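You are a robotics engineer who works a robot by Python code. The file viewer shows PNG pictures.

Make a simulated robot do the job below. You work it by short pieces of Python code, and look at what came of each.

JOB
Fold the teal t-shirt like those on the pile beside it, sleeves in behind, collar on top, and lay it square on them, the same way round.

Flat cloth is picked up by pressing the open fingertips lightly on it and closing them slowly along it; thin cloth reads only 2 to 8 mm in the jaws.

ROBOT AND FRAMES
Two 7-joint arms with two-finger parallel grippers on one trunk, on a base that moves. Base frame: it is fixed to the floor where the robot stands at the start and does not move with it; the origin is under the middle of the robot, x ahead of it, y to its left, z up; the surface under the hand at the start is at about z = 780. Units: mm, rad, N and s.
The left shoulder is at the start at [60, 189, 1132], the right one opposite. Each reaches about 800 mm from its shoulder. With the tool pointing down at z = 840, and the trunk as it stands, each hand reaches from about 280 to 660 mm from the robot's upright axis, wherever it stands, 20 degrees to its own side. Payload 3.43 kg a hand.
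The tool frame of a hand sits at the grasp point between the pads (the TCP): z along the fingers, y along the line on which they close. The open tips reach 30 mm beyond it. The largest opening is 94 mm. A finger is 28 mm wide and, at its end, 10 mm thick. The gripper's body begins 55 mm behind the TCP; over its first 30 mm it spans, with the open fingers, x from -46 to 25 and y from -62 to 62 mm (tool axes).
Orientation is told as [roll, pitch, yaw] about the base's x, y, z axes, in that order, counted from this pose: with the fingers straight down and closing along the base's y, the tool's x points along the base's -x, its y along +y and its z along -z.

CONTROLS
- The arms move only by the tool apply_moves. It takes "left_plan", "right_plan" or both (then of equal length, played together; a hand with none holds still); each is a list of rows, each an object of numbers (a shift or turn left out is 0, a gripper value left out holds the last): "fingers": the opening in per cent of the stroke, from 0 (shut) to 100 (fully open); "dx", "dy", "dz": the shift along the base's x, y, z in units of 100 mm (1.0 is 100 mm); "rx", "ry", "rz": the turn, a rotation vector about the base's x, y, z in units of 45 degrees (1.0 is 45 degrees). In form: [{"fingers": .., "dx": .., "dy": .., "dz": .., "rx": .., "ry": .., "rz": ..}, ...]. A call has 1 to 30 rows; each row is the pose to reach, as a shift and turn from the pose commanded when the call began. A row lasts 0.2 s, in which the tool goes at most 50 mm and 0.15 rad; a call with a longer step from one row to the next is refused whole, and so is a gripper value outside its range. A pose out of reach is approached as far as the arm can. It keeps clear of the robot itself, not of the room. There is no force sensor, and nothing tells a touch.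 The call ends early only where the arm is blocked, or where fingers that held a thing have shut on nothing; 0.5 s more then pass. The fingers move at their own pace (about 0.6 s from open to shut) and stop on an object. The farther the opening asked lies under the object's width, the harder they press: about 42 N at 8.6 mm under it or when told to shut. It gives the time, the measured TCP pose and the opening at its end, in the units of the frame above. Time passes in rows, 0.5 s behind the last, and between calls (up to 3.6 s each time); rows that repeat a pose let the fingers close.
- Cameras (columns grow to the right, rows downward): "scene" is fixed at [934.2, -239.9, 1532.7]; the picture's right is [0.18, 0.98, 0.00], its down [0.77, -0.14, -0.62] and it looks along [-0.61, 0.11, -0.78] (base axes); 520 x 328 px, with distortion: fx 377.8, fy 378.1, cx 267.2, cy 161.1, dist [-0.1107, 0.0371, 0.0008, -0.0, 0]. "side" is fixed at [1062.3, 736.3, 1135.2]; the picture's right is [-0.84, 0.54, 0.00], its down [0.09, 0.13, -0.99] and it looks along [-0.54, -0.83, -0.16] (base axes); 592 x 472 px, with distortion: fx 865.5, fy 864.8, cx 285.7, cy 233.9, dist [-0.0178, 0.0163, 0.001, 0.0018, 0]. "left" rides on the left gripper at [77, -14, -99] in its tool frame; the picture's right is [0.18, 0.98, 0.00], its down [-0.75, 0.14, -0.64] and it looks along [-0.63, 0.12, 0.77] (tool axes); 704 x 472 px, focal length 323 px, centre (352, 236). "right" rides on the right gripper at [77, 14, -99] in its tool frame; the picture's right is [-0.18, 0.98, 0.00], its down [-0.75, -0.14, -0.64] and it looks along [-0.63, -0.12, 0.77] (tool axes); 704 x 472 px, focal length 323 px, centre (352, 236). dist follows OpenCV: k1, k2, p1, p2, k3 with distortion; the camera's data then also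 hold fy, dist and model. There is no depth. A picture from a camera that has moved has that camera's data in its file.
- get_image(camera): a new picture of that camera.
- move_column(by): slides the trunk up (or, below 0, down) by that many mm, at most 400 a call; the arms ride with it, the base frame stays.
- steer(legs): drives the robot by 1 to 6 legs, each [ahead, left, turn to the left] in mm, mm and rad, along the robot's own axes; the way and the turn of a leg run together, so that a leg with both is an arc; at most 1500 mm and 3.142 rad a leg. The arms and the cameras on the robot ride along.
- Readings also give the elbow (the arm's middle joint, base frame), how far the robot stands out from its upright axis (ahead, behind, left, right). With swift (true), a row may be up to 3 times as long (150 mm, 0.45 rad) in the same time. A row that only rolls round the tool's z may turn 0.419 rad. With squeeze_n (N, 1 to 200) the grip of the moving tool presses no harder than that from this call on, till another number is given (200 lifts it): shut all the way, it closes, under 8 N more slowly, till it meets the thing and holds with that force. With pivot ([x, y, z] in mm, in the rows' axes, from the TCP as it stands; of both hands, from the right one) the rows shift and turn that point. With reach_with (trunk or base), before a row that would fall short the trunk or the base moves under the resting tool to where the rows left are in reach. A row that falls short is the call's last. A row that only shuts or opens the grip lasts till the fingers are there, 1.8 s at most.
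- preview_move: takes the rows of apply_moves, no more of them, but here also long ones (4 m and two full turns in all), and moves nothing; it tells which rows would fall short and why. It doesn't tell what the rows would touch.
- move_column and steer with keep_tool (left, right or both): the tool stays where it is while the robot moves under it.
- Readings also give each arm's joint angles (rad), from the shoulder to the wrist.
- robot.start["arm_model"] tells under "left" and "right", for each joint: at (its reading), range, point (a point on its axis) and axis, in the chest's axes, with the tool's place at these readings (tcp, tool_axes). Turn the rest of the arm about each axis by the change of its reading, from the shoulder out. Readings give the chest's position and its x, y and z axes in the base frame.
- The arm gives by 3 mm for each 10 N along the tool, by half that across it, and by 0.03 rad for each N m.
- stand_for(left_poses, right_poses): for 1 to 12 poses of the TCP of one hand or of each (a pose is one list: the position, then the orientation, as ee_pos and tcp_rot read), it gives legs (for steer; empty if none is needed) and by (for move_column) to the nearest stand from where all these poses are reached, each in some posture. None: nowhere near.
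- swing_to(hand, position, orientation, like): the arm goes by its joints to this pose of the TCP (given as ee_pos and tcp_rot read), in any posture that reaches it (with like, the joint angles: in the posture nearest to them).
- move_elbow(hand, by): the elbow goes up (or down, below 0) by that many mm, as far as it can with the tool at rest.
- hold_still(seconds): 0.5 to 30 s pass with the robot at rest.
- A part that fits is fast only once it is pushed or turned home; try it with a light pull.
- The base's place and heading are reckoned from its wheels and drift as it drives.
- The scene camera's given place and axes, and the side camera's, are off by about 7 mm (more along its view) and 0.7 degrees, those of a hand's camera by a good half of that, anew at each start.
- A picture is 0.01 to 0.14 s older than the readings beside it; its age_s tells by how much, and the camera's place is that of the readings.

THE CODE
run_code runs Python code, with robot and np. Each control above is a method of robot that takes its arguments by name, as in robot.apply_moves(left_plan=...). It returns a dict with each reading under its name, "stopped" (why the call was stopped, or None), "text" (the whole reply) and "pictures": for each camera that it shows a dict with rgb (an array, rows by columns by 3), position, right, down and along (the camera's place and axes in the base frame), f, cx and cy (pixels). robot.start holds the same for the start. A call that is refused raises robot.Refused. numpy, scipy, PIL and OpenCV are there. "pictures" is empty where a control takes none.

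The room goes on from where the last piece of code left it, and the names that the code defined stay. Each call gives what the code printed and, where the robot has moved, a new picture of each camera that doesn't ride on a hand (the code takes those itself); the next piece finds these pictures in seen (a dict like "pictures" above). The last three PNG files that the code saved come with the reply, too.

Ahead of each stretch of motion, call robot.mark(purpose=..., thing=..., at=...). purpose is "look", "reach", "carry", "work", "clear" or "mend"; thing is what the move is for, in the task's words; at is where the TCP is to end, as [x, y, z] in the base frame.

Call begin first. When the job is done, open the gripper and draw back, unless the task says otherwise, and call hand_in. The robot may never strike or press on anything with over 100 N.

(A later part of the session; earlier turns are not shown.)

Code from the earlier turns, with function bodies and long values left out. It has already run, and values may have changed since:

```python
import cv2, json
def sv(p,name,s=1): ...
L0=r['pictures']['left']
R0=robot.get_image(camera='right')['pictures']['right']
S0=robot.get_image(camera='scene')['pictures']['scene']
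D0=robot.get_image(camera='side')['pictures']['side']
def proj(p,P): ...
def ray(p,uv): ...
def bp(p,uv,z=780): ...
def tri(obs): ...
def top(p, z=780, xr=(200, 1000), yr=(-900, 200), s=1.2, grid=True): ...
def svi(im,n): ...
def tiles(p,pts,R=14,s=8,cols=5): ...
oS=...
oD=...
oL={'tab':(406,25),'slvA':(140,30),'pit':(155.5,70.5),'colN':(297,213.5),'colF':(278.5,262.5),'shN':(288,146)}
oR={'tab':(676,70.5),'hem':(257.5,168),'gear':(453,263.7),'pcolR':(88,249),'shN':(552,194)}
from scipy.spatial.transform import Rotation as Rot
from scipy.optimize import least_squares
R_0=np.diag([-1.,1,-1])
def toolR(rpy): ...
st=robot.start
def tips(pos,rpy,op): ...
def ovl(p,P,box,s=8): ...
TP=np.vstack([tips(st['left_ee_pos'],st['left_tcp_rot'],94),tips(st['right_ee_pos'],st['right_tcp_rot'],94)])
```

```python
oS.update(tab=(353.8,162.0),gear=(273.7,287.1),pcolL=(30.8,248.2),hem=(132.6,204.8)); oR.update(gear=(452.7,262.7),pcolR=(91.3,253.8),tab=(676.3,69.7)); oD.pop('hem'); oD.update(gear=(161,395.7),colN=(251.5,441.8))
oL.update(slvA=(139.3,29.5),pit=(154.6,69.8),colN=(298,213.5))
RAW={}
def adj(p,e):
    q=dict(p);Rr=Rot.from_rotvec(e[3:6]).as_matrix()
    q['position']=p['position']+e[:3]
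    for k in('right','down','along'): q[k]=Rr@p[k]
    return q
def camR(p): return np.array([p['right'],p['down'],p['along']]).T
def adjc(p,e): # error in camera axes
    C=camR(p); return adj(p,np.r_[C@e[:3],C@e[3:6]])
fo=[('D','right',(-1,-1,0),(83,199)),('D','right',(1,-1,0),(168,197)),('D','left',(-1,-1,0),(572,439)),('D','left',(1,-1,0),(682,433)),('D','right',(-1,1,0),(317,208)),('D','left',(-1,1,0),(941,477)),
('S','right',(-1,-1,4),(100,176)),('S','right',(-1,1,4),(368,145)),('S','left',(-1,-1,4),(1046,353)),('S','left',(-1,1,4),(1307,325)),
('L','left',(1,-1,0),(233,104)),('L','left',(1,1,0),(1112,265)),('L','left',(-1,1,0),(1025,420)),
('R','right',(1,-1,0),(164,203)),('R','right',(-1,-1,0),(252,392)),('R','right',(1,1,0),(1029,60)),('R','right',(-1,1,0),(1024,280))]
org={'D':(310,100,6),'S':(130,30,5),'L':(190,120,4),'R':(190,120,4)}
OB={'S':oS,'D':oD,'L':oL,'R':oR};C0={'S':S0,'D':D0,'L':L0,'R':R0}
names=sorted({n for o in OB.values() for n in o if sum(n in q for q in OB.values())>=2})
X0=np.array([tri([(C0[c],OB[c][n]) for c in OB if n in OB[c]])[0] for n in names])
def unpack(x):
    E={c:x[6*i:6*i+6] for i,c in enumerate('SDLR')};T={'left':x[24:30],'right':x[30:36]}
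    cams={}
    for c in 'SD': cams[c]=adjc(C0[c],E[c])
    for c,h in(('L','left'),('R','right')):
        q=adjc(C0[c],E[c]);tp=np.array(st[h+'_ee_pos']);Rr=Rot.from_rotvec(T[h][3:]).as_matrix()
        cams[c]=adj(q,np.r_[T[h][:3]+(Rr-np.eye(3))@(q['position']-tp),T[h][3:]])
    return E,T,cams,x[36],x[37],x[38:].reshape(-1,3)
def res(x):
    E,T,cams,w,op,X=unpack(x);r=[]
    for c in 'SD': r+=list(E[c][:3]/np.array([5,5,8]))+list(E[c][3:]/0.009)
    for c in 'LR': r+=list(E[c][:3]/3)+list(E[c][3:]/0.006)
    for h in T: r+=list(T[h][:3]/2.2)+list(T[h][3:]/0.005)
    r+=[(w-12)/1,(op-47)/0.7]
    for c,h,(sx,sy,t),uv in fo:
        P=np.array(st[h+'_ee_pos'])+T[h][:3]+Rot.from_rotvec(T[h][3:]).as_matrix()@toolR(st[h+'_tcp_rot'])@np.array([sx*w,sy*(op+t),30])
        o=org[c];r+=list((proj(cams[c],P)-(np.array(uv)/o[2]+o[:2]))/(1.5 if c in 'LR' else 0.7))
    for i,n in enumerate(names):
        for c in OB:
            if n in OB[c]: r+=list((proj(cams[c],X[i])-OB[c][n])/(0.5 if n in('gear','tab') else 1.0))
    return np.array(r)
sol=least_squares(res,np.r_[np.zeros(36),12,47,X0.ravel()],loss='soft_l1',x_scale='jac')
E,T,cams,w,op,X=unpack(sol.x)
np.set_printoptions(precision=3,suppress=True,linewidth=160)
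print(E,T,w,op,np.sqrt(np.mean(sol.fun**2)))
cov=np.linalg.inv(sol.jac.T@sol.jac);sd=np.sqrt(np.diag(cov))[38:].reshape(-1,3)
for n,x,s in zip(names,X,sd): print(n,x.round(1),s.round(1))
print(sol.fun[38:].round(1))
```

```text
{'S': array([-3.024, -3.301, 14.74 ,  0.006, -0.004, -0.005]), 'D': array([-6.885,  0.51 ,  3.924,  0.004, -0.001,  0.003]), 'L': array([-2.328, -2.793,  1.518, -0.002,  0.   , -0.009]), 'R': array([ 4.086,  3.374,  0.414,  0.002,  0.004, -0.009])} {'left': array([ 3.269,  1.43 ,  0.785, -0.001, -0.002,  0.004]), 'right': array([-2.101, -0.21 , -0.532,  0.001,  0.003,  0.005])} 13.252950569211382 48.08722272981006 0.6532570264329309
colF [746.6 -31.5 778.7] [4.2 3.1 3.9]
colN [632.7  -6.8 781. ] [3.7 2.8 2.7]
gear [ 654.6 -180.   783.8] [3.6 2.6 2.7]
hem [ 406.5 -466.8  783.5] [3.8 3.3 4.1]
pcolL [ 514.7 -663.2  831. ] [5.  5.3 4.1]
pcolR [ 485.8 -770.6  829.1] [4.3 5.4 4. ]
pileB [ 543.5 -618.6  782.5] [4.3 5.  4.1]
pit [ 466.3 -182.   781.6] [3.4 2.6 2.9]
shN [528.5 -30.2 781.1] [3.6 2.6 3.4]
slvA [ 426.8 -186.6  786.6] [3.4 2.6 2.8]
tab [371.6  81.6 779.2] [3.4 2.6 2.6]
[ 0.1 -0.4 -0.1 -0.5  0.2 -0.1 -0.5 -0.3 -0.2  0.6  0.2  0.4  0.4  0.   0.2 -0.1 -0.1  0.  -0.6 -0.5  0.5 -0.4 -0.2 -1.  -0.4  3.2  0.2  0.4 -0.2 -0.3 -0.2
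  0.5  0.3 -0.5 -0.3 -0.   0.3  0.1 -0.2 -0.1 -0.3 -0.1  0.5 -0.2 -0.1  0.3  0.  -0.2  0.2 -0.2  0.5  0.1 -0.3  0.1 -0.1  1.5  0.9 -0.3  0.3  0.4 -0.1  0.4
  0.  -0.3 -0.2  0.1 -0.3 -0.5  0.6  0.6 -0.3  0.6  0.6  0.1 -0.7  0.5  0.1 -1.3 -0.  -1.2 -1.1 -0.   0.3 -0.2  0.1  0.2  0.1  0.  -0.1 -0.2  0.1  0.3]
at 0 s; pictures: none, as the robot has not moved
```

```python
ZT=779.0
def fix(p,c): return adjc(p,E[c])
Sc,Dc,Lc,Rc=[cams[c] for c in 'SDLR']
a=bp(Sc,(17,152.3),ZT);b=bp(Sc,oS['tab'],ZT);print(a,b,np.degrees(np.arctan2(b[0]-a[0],b[1]-a[1])))
a=bp(Rc,(0,38),ZT);b=bp(Rc,oR['tab'],ZT);print(a,b,np.degrees(np.arctan2(b[0]-a[0],b[1]-a[1])))
TH=np.radians(-12.0);O=np.array([371.6,81.6,0])
U=np.array([np.cos(TH),np.sin(TH),0]);V=np.array([-np.sin(TH),np.cos(TH),0]);Z=np.array([0,0,1.])
def W(u,v,z): return O+np.multiply.outer(u,U)+np.multiply.outer(v,V)+np.multiply.outer(z,Z)
def TT(P): d=np.asarray(P)-O; return np.stack([d@U,d@V,d[...,2]],-1)
def topT(p,z=782,ur=(-50,700),vr=(-950,50),s=1.3,g=50,marks=()):
    vs=np.arange(vr[0],vr[1],1/s);us=np.arange(ur[0],ur[1],1/s)
    Vv,Uu=np.meshgrid(vs,us)
    uv=np.nan_to_num(proj(p,W(Uu,Vv,np.full_like(Uu,z))).astype(np.float32),nan=-10)
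    im=np.ascontiguousarray(cv2.remap(p['rgb'],uv[...,0],uv[...,1],cv2.INTER_CUBIC));ov=im.copy()
    for x in range(int(np.ceil(ur[0]/g)*g),ur[1],g):
        r=int(round((x-ur[0])*s));cv2.line(ov,(0,r),(im.shape[1],r),(255,255,255),1)
    for y in range(int(np.ceil(vr[0]/g)*g),vr[1],g):
        c=int(round((y-vr[0])*s));cv2.line(ov,(c,0),(c,im.shape[0]),(255,255,255),1)
    im=cv2.addWeighted(im,0.75,ov,0.25,0)
    for x in range(int(np.ceil(ur[0]/g)*g),ur[1],g): cv2.putText(im,str(x),(2,int((x-ur[0])*s)-2),0,0.42,(255,0,0),1)
    for y in range(int(np.ceil(vr[0]/g)*g),vr[1],g): cv2.putText(im,str(y),(int((y-vr[0])*s)+2,12),0,0.42,(255,0,0),1)
    for m in marks: cv2.circle(im,(int((m[1]-vr[0])*s),int((m[0]-ur[0])*s)),3,(255,0,0),-1)
    return im
for n,x in zip(names,X): print(n,TT(x).round(1))
svi(topT(Sc),'a.png');svi(topT(Lc,vr=(-600,50),s=1.5),'b.png')
svi(np.hstack([topT(c,z=829,ur=(230,600),vr=(-920,-620),s=1.6,g=50) for c in (Sc,Rc,Dc)]),'c.png')
```

```text
[ 178.424 -796.091  779.   ] [371.045  81.606 779.   ] 12.377955440728625
[ 197.541 -701.749  779.   ] [371.576  81.66  779.   ] 12.524905352276491
colF [390.4 -32.7 778.7]
colN [273.8 -32.2 781. ]
gear [ 331.2 -197.1  783.8]
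hem [ 148.2 -529.2  783.5]
pcolL [ 294.9 -698.7  831. ]
pcolR [ 288.9 -809.9  829.1]
pileB [ 313.8 -649.2  782.5]
pit [ 147.5 -238.1  781.6]
shN [176.8 -76.8 781.1]
slvA [ 109.7 -250.9  786.6]
tab [  0.1  -0.  779.2]
at 0 s; pictures: a.png, b.png, c.png
```

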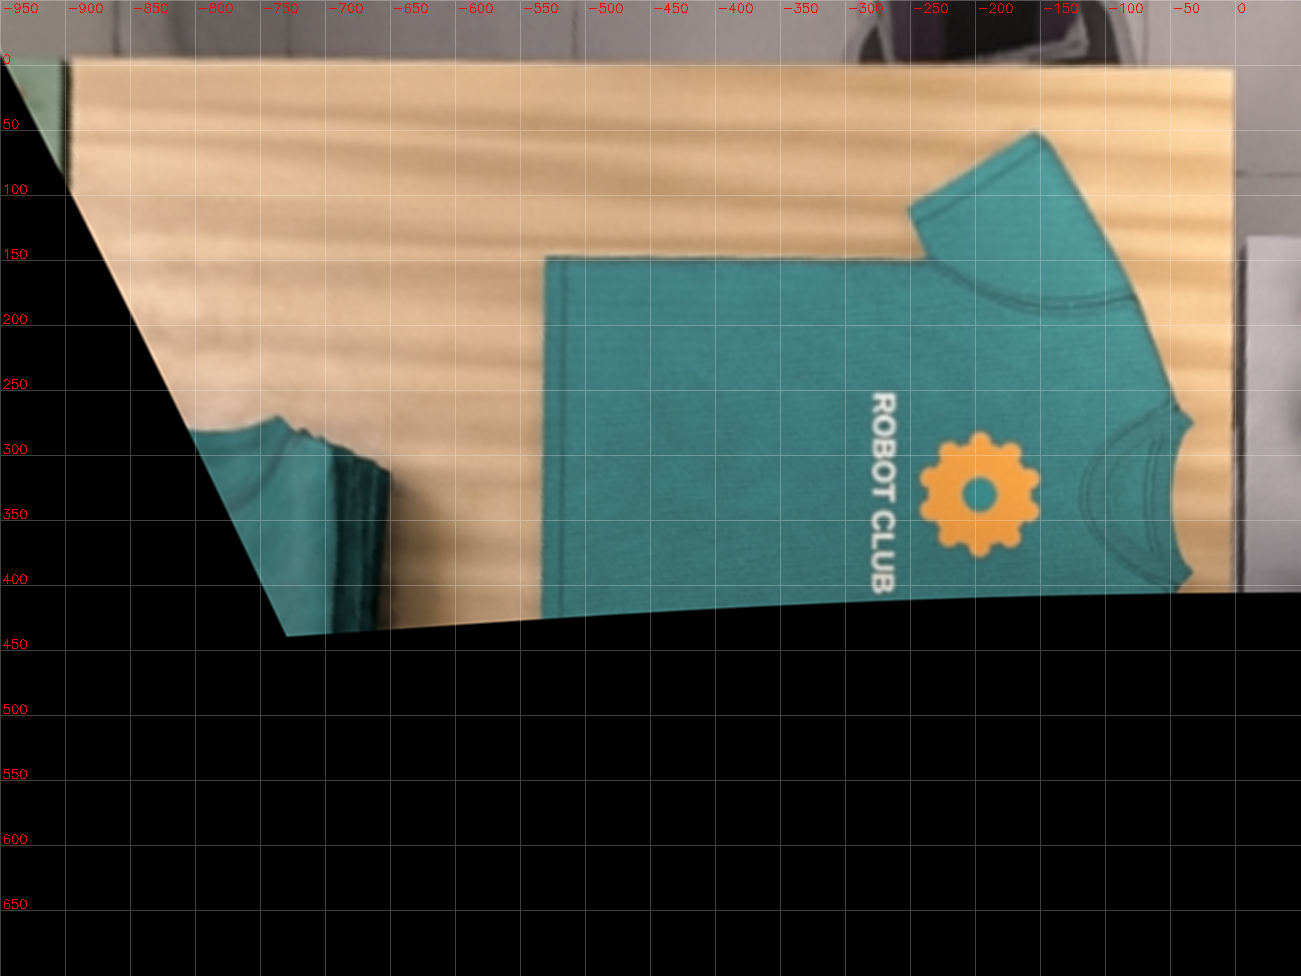

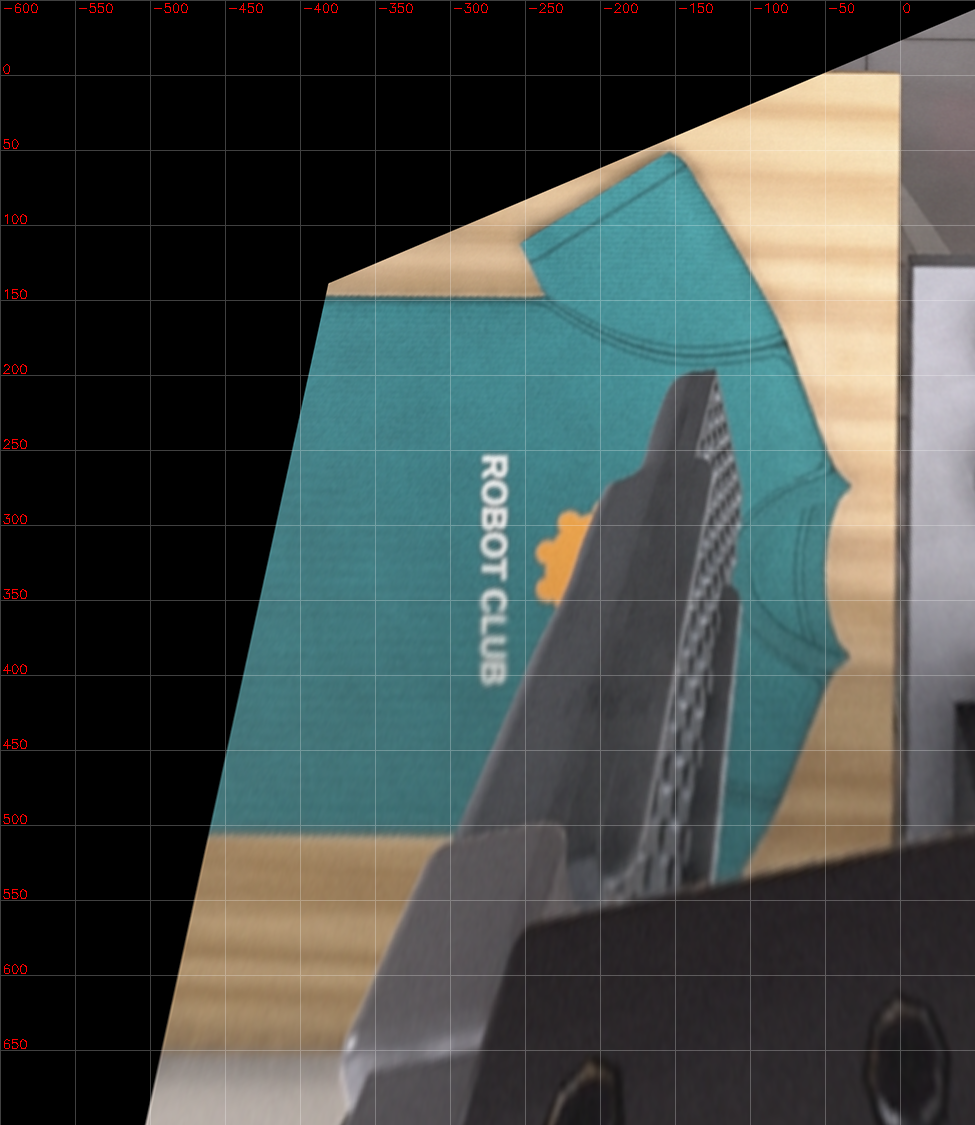

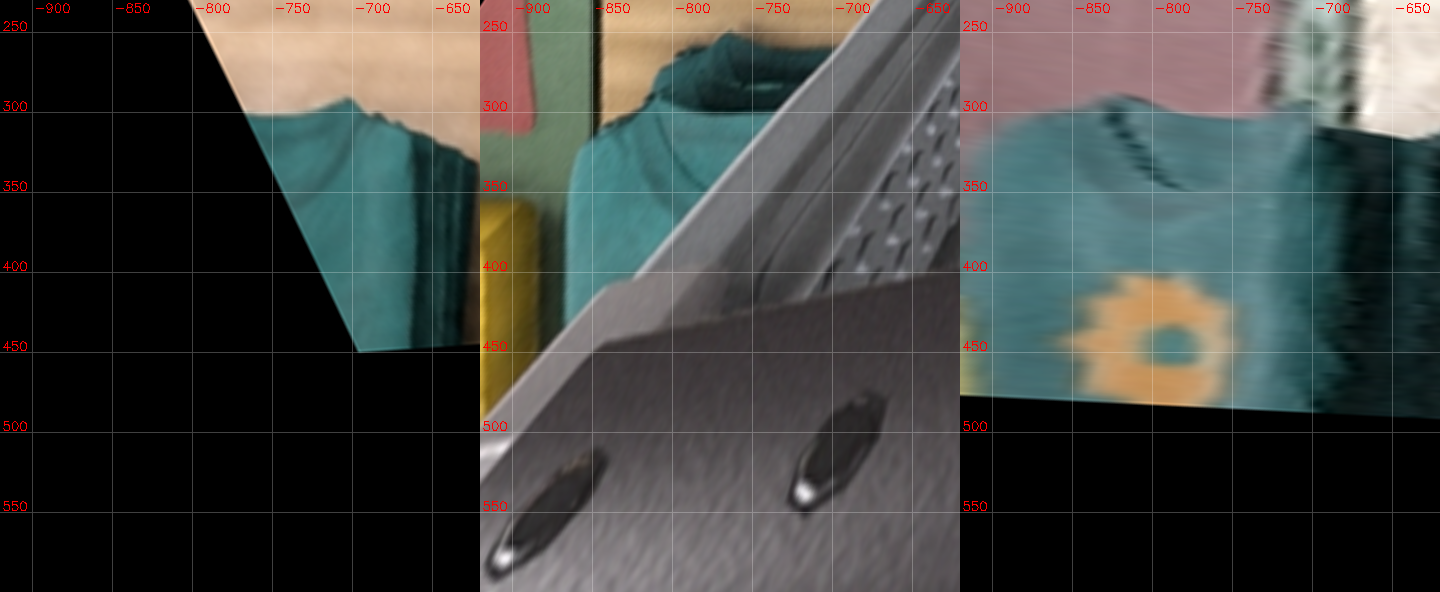

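```python
TH=np.radians(-12.3);U=np.array([np.cos(TH),np.sin(TH),0]);V=np.array([-np.sin(TH),np.cos(TH),0])
print('logo',tri([(Sc,(269,49.3)),(Dc,(515,202.5))]))
for uv in [(283.5,62),(279,155)]:
    d=ray(Sc,uv);print(Sc['position']+d*(0-Sc['position'][1])/d[1])
AM=st['arm_model']
def fk(h,q,full=False):
    m=AM[h];R=np.eye(3);t=np.zeros(3);pts=[]
    for i in range(7):
        p=np.array(m['point'][i]);pts.append(R@p+t)
        a=np.array(m['axis'][i]);Ri=Rot.from_rotvec(a/np.linalg.norm(a)*(q[i]-m['at'][i])).as_matrix()
        t=t+R@(p-Ri@p);R=R@Ri
    P=R@np.array(m['tcp'])+t;Rt=R@np.array(m['tool_axes']).T
    return (P,Rt,np.array(pts)) if full else (P,Rt)
def ik(h,P,Rt,q0=None):
    m=AM[h];lo,hi=np.array(m['range']).T
    q0=np.clip(np.array(m['at'] if q0 is None else q0),lo+1e-3,hi-1e-3)
    def f(q):
        p,R=fk(h,q);return np.r_[p-P,200*Rot.from_matrix(R@Rt.T).as_rotvec(),0.3*(q-q0)]
    s=least_squares(f,q0,bounds=(lo,hi));return s.x,np.linalg.norm(s.fun[:6])
def RT(yaw,tilt=0,side=0): # degrees; robot/table axes: tilt>0 fingers point ahead; side>0 fingers point left
    return (Rot.from_euler('y',-tilt,degrees=True)*Rot.from_euler('x',side,degrees=True)*Rot.from_euler('z',yaw,degrees=True)).as_matrix()@R_0
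for yaw in(90,-90):
  for x,z,t in [(450,810,0),(400,1000,0),(380,1200,0),(380,1200,20),(380,1200,35),(450,1200,35),(600,1000,30),(650,950,30),(400,830,30),(400,830,50)]:
    for cz in (1132,1250):
        q,e=ik('left',np.array([x,228,z-cz]),RT(yaw,t));print(yaw,x,z,t,cz,round(e,1),q.round(2))
```

```text
logo (array([151.714, -97.954, 988.257]), [array([ 0.1, -0.4]), array([-0.4,  0.6])])
[-109.084    0.     748.927]
[-126.544    0.     238.282]
90 450 810 0 1132 0.0 [ 0.1   0.78  0.48  1.55 -0.    0.33  1.47]
90 450 810 0 1250 0.0 [ 0.1   1.15  0.47  1.31 -0.    0.21  1.48]
90 400 1000 0 1132 0.0 [ 0.11  0.23  0.36  1.91 -0.    0.65  1.46]
90 400 1000 0 1250 0.0 [ 0.11  0.46  0.53  1.82 -0.    0.33  1.46]
90 380 1200 0 1132 46.7 [ 0.12  0.06 -0.22  2.14 -0.    0.96  1.45]
90 380 1200 0 1250 0.0 [ 0.12  0.06  0.25  1.94 -0.    0.89  1.45]
90 380 1200 20 1132 0.0 [ 0.15 -0.21  0.12  2.    0.07  0.89  1.39]
90 380 1200 20 1250 0.0 [ 0.15 -0.14  0.3   2.19  0.12  0.45  1.32]
90 380 1200 35 1132 0.0 [ 0.19 -0.31  0.07  2.23  0.2   0.56  1.25]
90 380 1200 35 1250 0.0 [ 0.19 -0.31  0.45  2.31  0.86  0.14  0.56]
90 450 1200 35 1132 0.0 [ 0.14 -0.14  0.16  1.97  0.15  0.55  1.32]
90 450 1200 35 1250 0.0 [ 0.14 -0.1   0.44  2.07  0.58  0.15  0.88]
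90 600 1000 30 1132 0.0 [0.09 0.57 0.26 1.53 0.17 0.25 1.33]
90 600 1000 30 1250 0.0 [0.09 0.69 0.6  1.28 0.64 0.07 0.86]
90 650 950 30 1132 0.0 [0.08 0.83 0.22 1.3  0.14 0.28 1.37]
90 650 950 30 1250 0.0 [0.08 1.12 0.19 1.22 0.39 0.1  1.12]
90 400 830 30 1132 0.0 [ 0.16  0.44  0.9   1.89 -0.14 -0.61  1.55]
90 400 830 30 1250 0.0 [ 0.16  0.89  0.93  1.55 -0.12 -0.75  1.52]
90 400 830 50 1132 0.0 [ 0.21  0.44  1.2   1.77 -0.18 -1.13  1.51]
90 400 830 50 1250 0.0 [ 0.21  1.    1.1   1.41 -0.17 -1.24  1.49]
-90 450 810 0 1132 0.0 [ 0.1   0.78  0.48  1.55 -0.    0.32 -1.67]
-90 450 810 0 1250 0.0 [ 0.1   1.16  0.46  1.31 -0.    0.21 -1.67]
-90 400 1000 0 1132 0.0 [ 0.11  0.23  0.36  1.91 -0.    0.65 -1.68]
-90 400 1000 0 1250 0.0 [ 0.11  0.47  0.53  1.82 -0.    0.33 -1.68]
-90 380 1200 0 1132 46.7 [ 0.12  0.06 -0.22  2.14 -0.    0.96 -1.69]
-90 380 1200 0 1250 0.0 [ 0.12  0.06  0.25  1.94 -0.    0.89 -1.69]
-90 380 1200 20 1132 0.0 [ 0.15 -0.22  0.14  1.99  0.07  0.89 -1.75]
-90 380 1200 20 1250 0.0 [ 0.15 -0.2   0.41  2.13  0.11  0.47 -1.82]
-90 380 1200 35 1132 0.0 [ 0.19 -0.31  0.07  2.23  0.2   0.56 -1.89]
-90 380 1200 35 1250 0.0 [ 0.19 -0.04 -0.    2.57 -1.68 -0.11 -0.05]
-90 450 1200 35 1132 0.0 [ 0.14 -0.19  0.24  1.93  0.15  0.56 -1.81]
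-90 450 1200 35 1250 0.0 [ 0.14  0.21 -0.12  2.39 -2.16 -0.1   0.48]
-90 600 1000 30 1132 0.0 [ 0.09  0.48  0.46  1.4   0.15  0.29 -1.79]
-90 600 1000 30 1250 0.0 [ 0.09  0.91  0.14  1.6  -1.12 -0.05 -0.53]
-90 650 950 30 1132 0.0 [ 0.08  0.77  0.34  1.21  0.13  0.3  -1.76]
-90 650 950 30 1250 0.0 [ 0.08  1.26 -0.12  1.41 -2.63 -0.08  0.99]
-90 400 830 30 1132 0.0 [ 0.16  0.3   1.09  1.76 -0.16 -0.53 -1.57]
-90 400 830 30 1250 0.0 [ 0.16  0.82  1.04  1.47 -0.12 -0.71 -1.62]
-90 400 830 50 1132 37.4 [-0.06  0.04  1.66  1.45 -2.86  0.87  1.43]
-90 400 830 50 1250 39.4 [-0.07  0.69  1.66  0.91 -2.86  0.96  1.46]
at 0 s; pictures: none, as the robot has not moved
```

```python
O0=O.copy();TH0=TH
FR={'O':O0.copy(),'th':TH0}          # table frame in the told (odometry) frame
OFF={'left':np.zeros(3),'right':np.zeros(3)}  # true minus told, table axes
def Rz(a): return Rot.from_euler('z',a).as_matrix()
def toT(p,Oo,th,off=0):
    q=dict(p);R=Rz(-th);q['position']=R@(p['position']-Oo)+off
    for k in('right','down','along'): q[k]=R@p[k]
    return q
def camT(p,name):
    c={'scene':'S','side':'D','left':'L','right':'R'}[name];q=adjc(p,E[c])
    return toT(q,O0,TH0) if c in 'SD' else toT(q,FR['O'],FR['th'],OFF[name])
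RAWS={}
def snap(name,tag=None):
    p=robot.get_image(camera=name)['pictures'][name]
    if tag: RAWS[tag]=(name,p)
    return camT(p,name)
def W(u,v,z): return np.stack([u,v,z],-1)   # cameras are now in the table frame
def poseT(r,h):
    R=Rz(-FR['th']);return R@(np.array(r[h+'_ee_pos'])-FR['O'])+OFF[h], R@toolR(r[h+'_tcp_rot'])
def baseT(r):
    x,y,a=r['robot x, y, heading'];return (Rz(-FR['th'])@(np.array([x,y,0])-FR['O']))[:2],np.degrees(a-FR['th'])
def leg(r,u,v,deg):
    b,a=baseT(r);dth=np.radians(deg-a);d=Rz(-np.radians(a)-dth/2)@np.array([u-b[0],v-b[1],0])/np.sinc(dth/2/np.pi)
    return [float(d[0]),float(d[1]),float(dth)]
def show(r):
    print('t',r['time'],'stopped',r['stopped'],'base',*baseT(r),'chest z',r['chest position'][2])
    for h in('left','right'):
        P,R=poseT(r,h);print(h,'tcp',P.round(1),'tip',(P+30*R[:,2]).round(1),'z',R[:,2].round(3),'x',R[:,0].round(3),'op',r[h+'_opening'],'q',r[h+'_joint angles'])
St,Dt=camT(S0,'scene'),camT(D0,'side');Lt,Rt_=toT(Lc,O0,TH0),toT(Rc,O0,TH0)
LM={n:Rz(-TH0)@(x-O0) for n,x in zip(names,X)};print(LM)
lg=leg(st,-220,-295,0);print(lg)
def Bw(P): return [float(x) for x in Rz(FR['th'])@np.array(P,float)+FR['O']]
robot.mark(purpose='reach',thing='teal t-shirt',at=Bw([231,-76,810]))
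r=robot.steer(legs=[lg]);print(r['text']);show(r)
L1=snap('left','L1');R1=snap('right','R1')
sv(L1,'a.png',1.5);sv(R1,'b.png',1.5)
```

```text
{'colF': array([390.533, -30.607, 778.732]), 'colN': array([273.95 , -30.754, 781.013]), 'gear': array([ 332.239, -195.316,  783.831]), 'hem': array([ 150.948, -528.421,  783.521]), 'pcolL': array([ 298.517, -697.183,  830.974]), 'pcolR': array([ 293.118, -808.361,  829.12 ]), 'pileB': array([ 317.145, -647.51 ,  782.465]), 'pit': array([ 148.705, -237.362,  781.626]), 'shN': array([177.165, -75.838, 781.075]), 'slvA': array([ 111.03 , -250.276,  786.621]), 'tab': array([  0.051,  -0.038, 779.216])}
[110.05294016570123, -150.80043668972644, -0.21367549799530255]
time: 2.1
left_ee_pos: [496.0, -222.1, 1078.8]
left_tcp_rot: [0.002, 0.003, -0.236]
left_opening: 94.0
left_joint angles: [-0.414, 0.248, 0.211, 1.731, 0.0, 0.953, 0.408]
left_elbow: [302.9, -78.1, 1413.0]
right_ee_pos: [294.3, -525.8, 1111.1]
right_tcp_rot: [-0.002, -0.005, -0.237]
right_opening: 94.0
right_joint angles: [0.487, -0.166, 0.175, 2.19, 0.002, 0.937, -0.48]
right_elbow: [112.0, -367.0, 1447.1]
trunk travel left (down, up): [-704.0, 286.0]
robot x, y, heading: [87.2, -163.6, -0.23]
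stands out: [460.0, 260.0, 270.0, 370.0]
chest position: [90.4, -164.0, 1131.9]
chest axes: [[0.9737, -0.2279, -0.0006], [0.2279, 0.9737, 0.0003], [0.0006, -0.0005, 1.0]]
t 2.1 stopped None base [-225.637 -300.157] -0.8780292880089334 chest z 1131.9
left tcp [ 186.2 -270.2 1078.8] tip [ 186.2 -270.2 1048.8] z [-0.003  0.002 -1.   ] x [-1.     0.021  0.003] op 94.0 q [-0.414, 0.248, 0.211, 1.731, 0.0, 0.953, 0.408]
right tcp [  53.9 -609.9 1111.1] tip [  54.  -610.  1081.1] z [ 0.005 -0.002 -1.   ] x [-1.     0.022 -0.005] op 94.0 q [0.487, -0.166, 0.175, 2.19, 0.002, 0.937, -0.48]
at 2 s; pictures: scene, side, a.png, b.png
```

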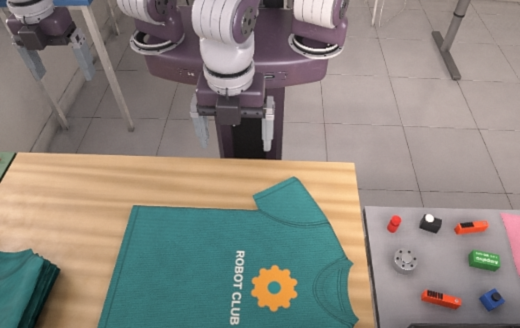

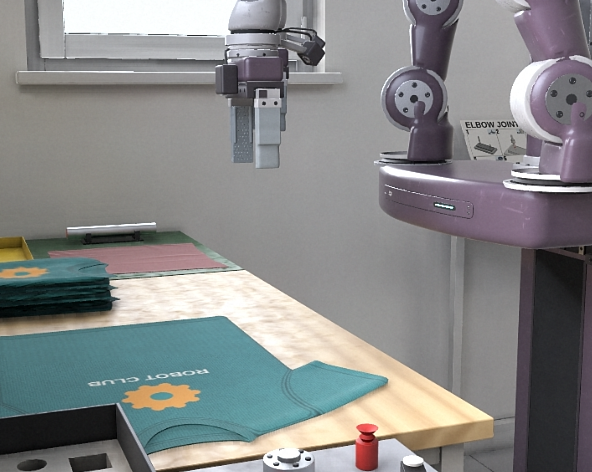

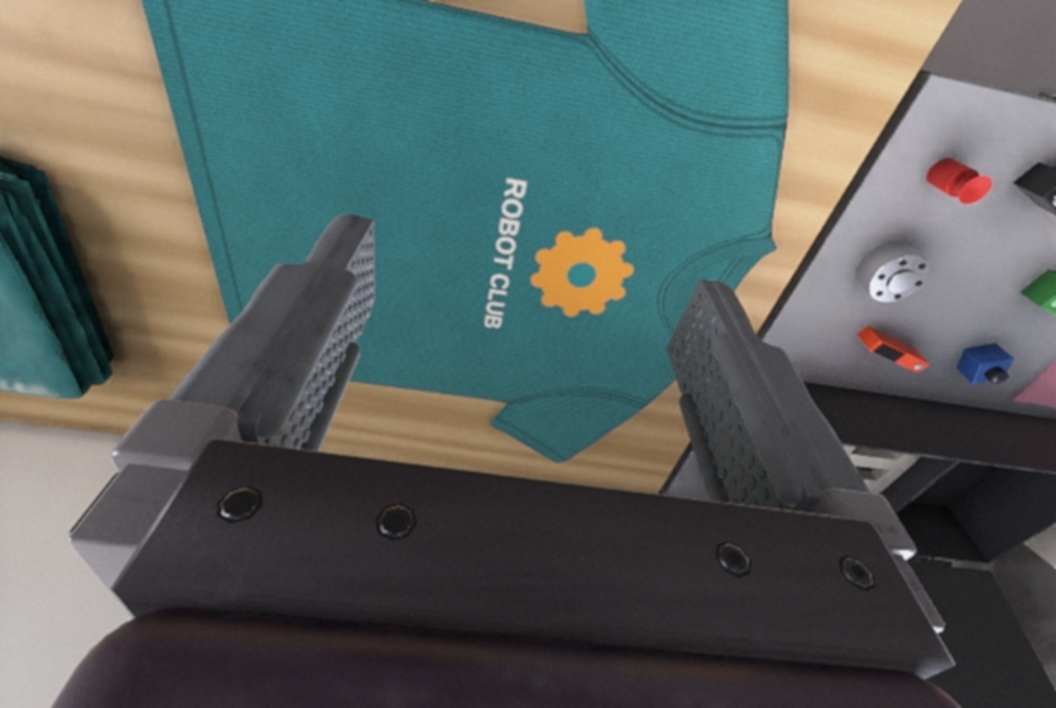

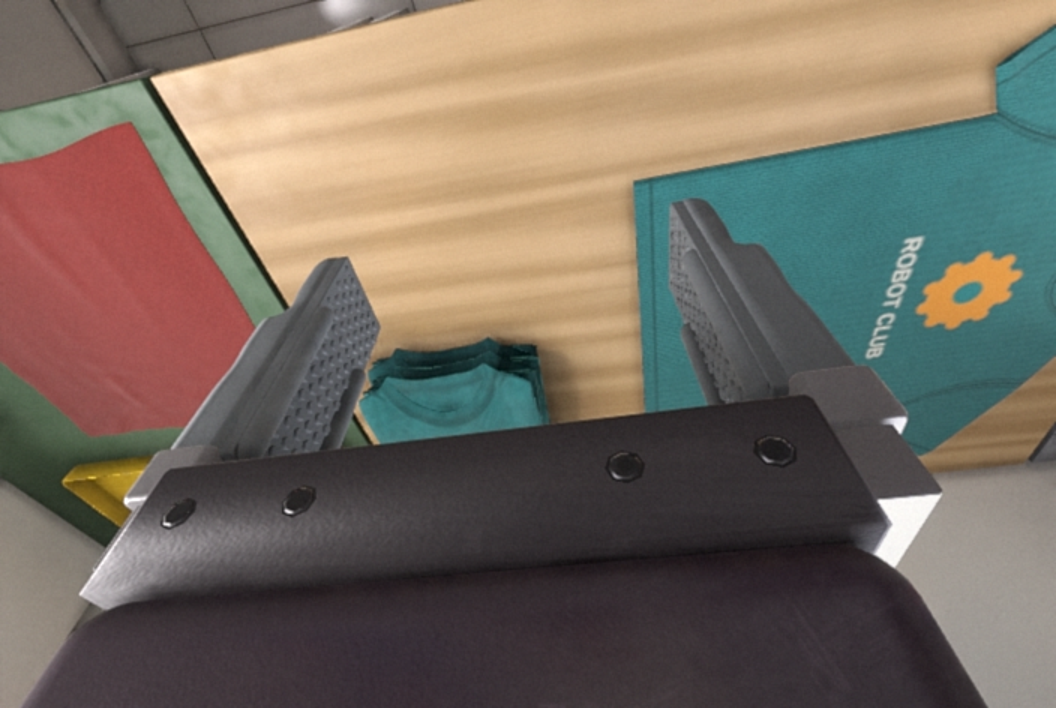

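```python
oL1={'gear':(387.3,183),'pit':(392,23),'shN':(523.5,83.5),'colN':(517.5,164)}
oR1={'gear':(644.7,194.5),'hem':(423,120.7),'pit':(665,75),'pcolL':(323.5,242.5),'pcolR':(256.5,251),'tabR':(100.5,52)}
svi(np.vstack([tiles(L1,oL1,cols=6),tiles(R1,oR1,cols=6)]),'a.png')
for c,o in((L1,oL1),(R1,oR1)):
    for n in o:
        z=LM[n][2] if n in LM else 779
        print(n,bp(c,o[n],z).round(1),(bp(c,o[n],z)-LM.get(n,0)).round(1))
svi(np.hstack([topT(c,z=829,ur=(230,620),vr=(-900,-580),s=2,g=50) for c in (L1,R1)]),'b.png')
svi(np.hstack([cv2.resize(L1['rgb'][90:290,0:110],None,fx=5,fy=5,interpolation=cv2.INTER_CUBIC),cv2.resize(R1['rgb'][150:350,225:385],None,fx=5,fy=5,interpolation=cv2.INTER_CUBIC)]),'c.png')
```

```text
gear [ 327.8 -199.5  783.8] [-4.4 -4.2  0. ]
pit [ 145.8 -239.2  781.6] [-2.9 -1.9  0. ]
shN [176.4 -77.7 781.1] [-0.8 -1.8 -0. ]
colN [270.9 -34.7 781. ] [-3.1 -4.   0. ]
gear [ 339.3 -197.6  783.8] [ 7.1 -2.3  0. ]
hem [ 155.3 -529.5  783.5] [ 4.4 -1.1  0. ]
pit [ 157.3 -235.8  781.6] [8.6 1.5 0. ]
pcolL [ 299.2 -700.3  831. ] [ 0.7 -3.2  0. ]
pcolR [ 297.5 -811.7  829.1] [ 4.4 -3.4  0. ]
tabR [  -0.3 -899.3  779. ] [  -0.3 -899.3  779. ]
at 2 s; pictures: a.png, b.png, c.png
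```

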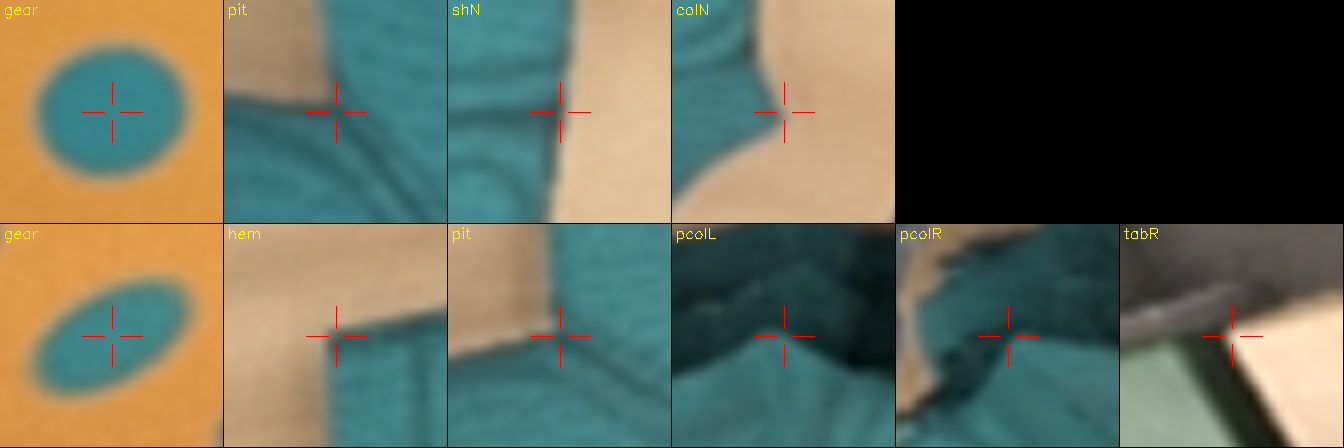

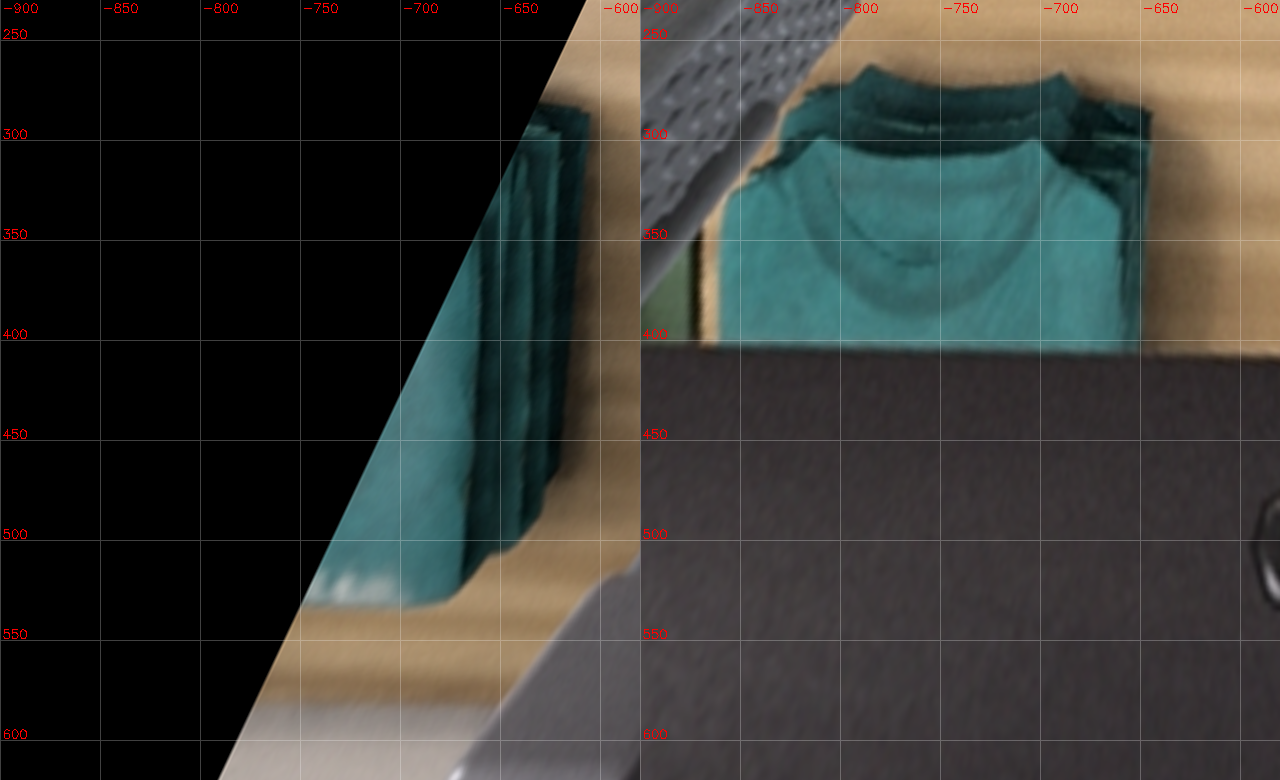

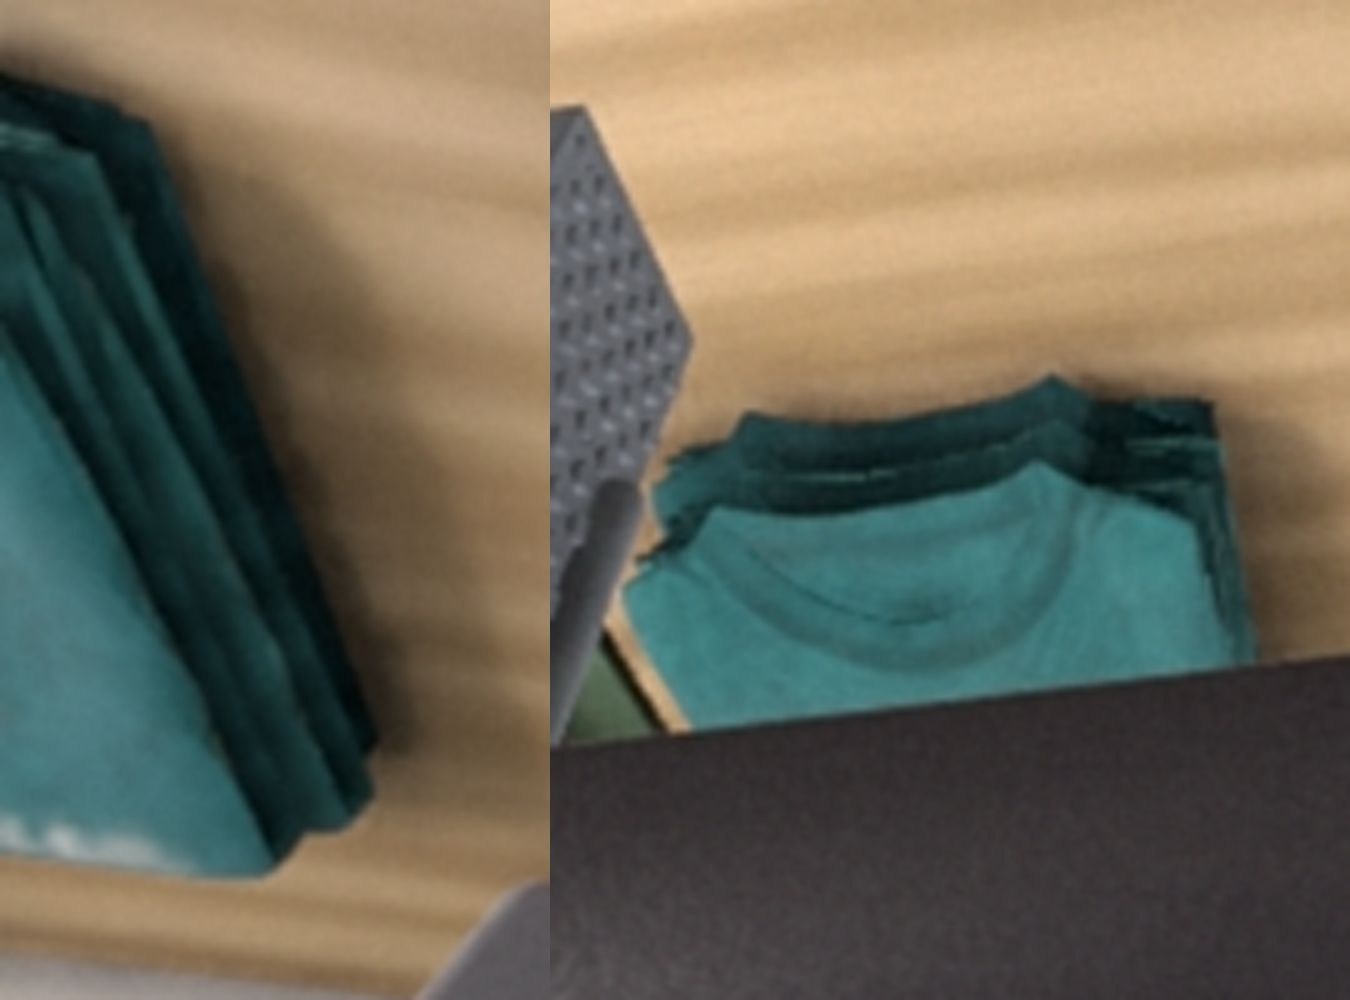

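```python
from scipy.spatial.transform import Slerp
from scipy.interpolate import PchipInterpolator, CubicSpline
OFF['left']=np.array([2.8,3.0,0.5]);OFF['right']=np.array([-4.,1.5,-0.5])
CMD={}
def sync(r):
    for h in('left','right'): CMD[h]=(np.array(r[h+'_ee_pos'],float),toolR(r[h+'_tcp_rot']))
sync(r);last=r
def told(h,tip,R):
    Rb=Rz(FR['th']);return Rb@(np.array(tip,float)-30*R[:,2]-OFF[h])+FR['O'],Rb@R
def cur(h):
    P,R=CMD[h];Rb=Rz(-FR['th']);R=Rb@R;return Rb@(P-FR['O'])+OFF[h]+30*R[:,2],R
def rows(h,seq):
    P0,R0_=CMD[h];out=[];pp,pr=P0,R0_;ms=mr=0
    for tip,R,f in seq:
        P,Rr=told(h,tip,R);d=(P-P0)/100;w=Rot.from_matrix(Rr@R0_.T).as_rotvec()/(np.pi/4)
        ms=max(ms,np.linalg.norm(P-pp));mr=max(mr,Rot.from_matrix(Rr@pr.T).magnitude());pp,pr=P,Rr
        row=dict(dx=d[0],dy=d[1],dz=d[2],rx=w[0],ry=w[1],rz=w[2])
        if f is not None: row['fingers']=np.clip(f/94*100,0,100)
        out.append({k:float(v) for k,v in row.items()})
    print(h,len(out),'rows, max step',round(ms,1),round(mr,3))
    return out
def ease(n,a=0.25):
    t=np.linspace(0,1,2001);v=np.minimum(1,np.minimum(t,1-t)/a+0.08);s=np.cumsum(v);s=(s-s[0])/(s[-1]-s[0])
    return np.interp(np.arange(1,n+1)/n,t,s)
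def path(h,wps,n,ts=None,a=0.25):
    # wps: (tip, R or None, opening mm or None); ts: shares of the way
    t0,R0_=cur(h);P=[t0]+[np.array(w[0],float) for w in wps];Rs=[R0_]
    for w in wps: Rs.append(Rs[-1] if w[1] is None else w[1])
    if ts is None:
        d=np.r_[0,np.cumsum(np.linalg.norm(np.diff(P,axis=0),axis=1)+1e-3)];ts=d/d[-1]
    else: ts=np.r_[0,ts]
    f=PchipInterpolator(ts,np.array(P));sl=Slerp(ts,Rot.from_matrix(Rs));s=np.clip(ease(n,a),0,1)
    fs=[None]*n
    if any(w[2] is not None for w in wps):
        F=[last[h+'_opening']]
        for w in wps: F.append(F[-1] if w[2] is None else w[2])
        fs=np.interp(s,ts,F)
    return [(f(x),sl(x).as_matrix(),g) for x,g in zip(s,fs)]
def go(L=None,R=None,pre=False,**kw):
    global last
    a={}
    if L is not None: a['left_plan']=rows('left',L)
    if R is not None: a['right_plan']=rows('right',R)
    if pre:
        p=robot.preview_move(**a);print(p['text']);return p
    r=robot.apply_moves(**a,**kw);last=r
    for h,s in(('left',L),('right',R)):
        if s is not None: CMD[h]=told(h,s[-1][0],s[-1][1])
    show(r)
    for h in('left','right'): print(h,'reading - command',(Rz(-FR['th'])@(np.array(r[h+'_ee_pos'])-CMD[h][0])).round(1))
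    if r['stopped']: print(r['text'])
    return r
PL=path('left',[([225,-110,930],RT(-68),60),([233,-75,830],RT(-90),50)],15,ts=[0.72,1],a=0.2)
PR=path('right',[([212,-527,930],RT(68),60),([233,-515,830],RT(90),50)],15,ts=[0.72,1],a=0.2)
go(PL,PR,pre=True)
```

```text
left 15 rows, max step 29.7 0.13
right 15 rows, max step 29.0 0.135
every row is in reach
at 2 s; pictures: scene, side
```

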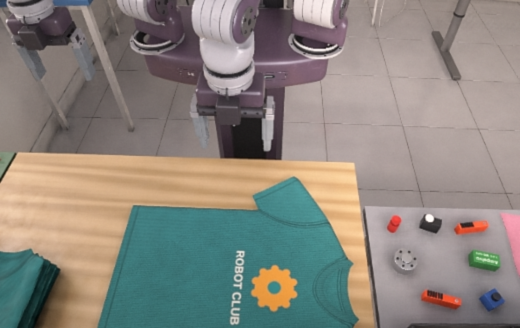

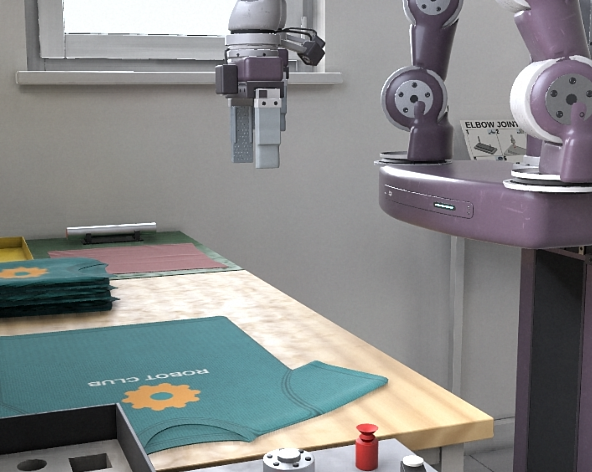

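```python
robot.mark(purpose='reach',thing='teal t-shirt, shoulder and hem on the near fold line',at=Bw([233,-75,810]))
r=go(PL,PR)
L2=snap('left','L2');R2=snap('right','R2');D2=snap('side');S2=snap('scene')
sv(L2,'a.png',1.5);sv(R2,'b.png',1.5)
svi(np.hstack([topT(R2,ur=(80,420),vr=(-600,-380),s=2.5),topT(L2,ur=(80,420),vr=(-220,0),s=2.5)]),'c.png')
```

```text
left 15 rows, max step 29.7 0.13
right 15 rows, max step 29.0 0.135
t 6.4 stopped None base [-225.756 -300.081] -0.8780292880089334 chest z 1132.6
left tcp [232.5 -74.6 861.3] tip [232.5 -74.7 831.3] z [-0.    -0.002 -1.   ] x [ 0.002  1.    -0.002] op 49.0 q [0.103, 0.639, 0.456, 1.644, 0.005, 0.4, -1.665]
right tcp [ 232.  -514.6  861. ] tip [ 232.1 -514.5  831. ] z [ 0.004  0.003 -1.   ] x [-0.002 -1.    -0.003] op 49.0 q [0.052, 0.74, 0.288, 1.705, 0.007, 0.403, -1.644]
left reading - command [-0.5  0.4  1.3]
right reading - command [-1.   0.4  1. ]
at 6 s; pictures: scene, side, a.png, b.png, c.png
```

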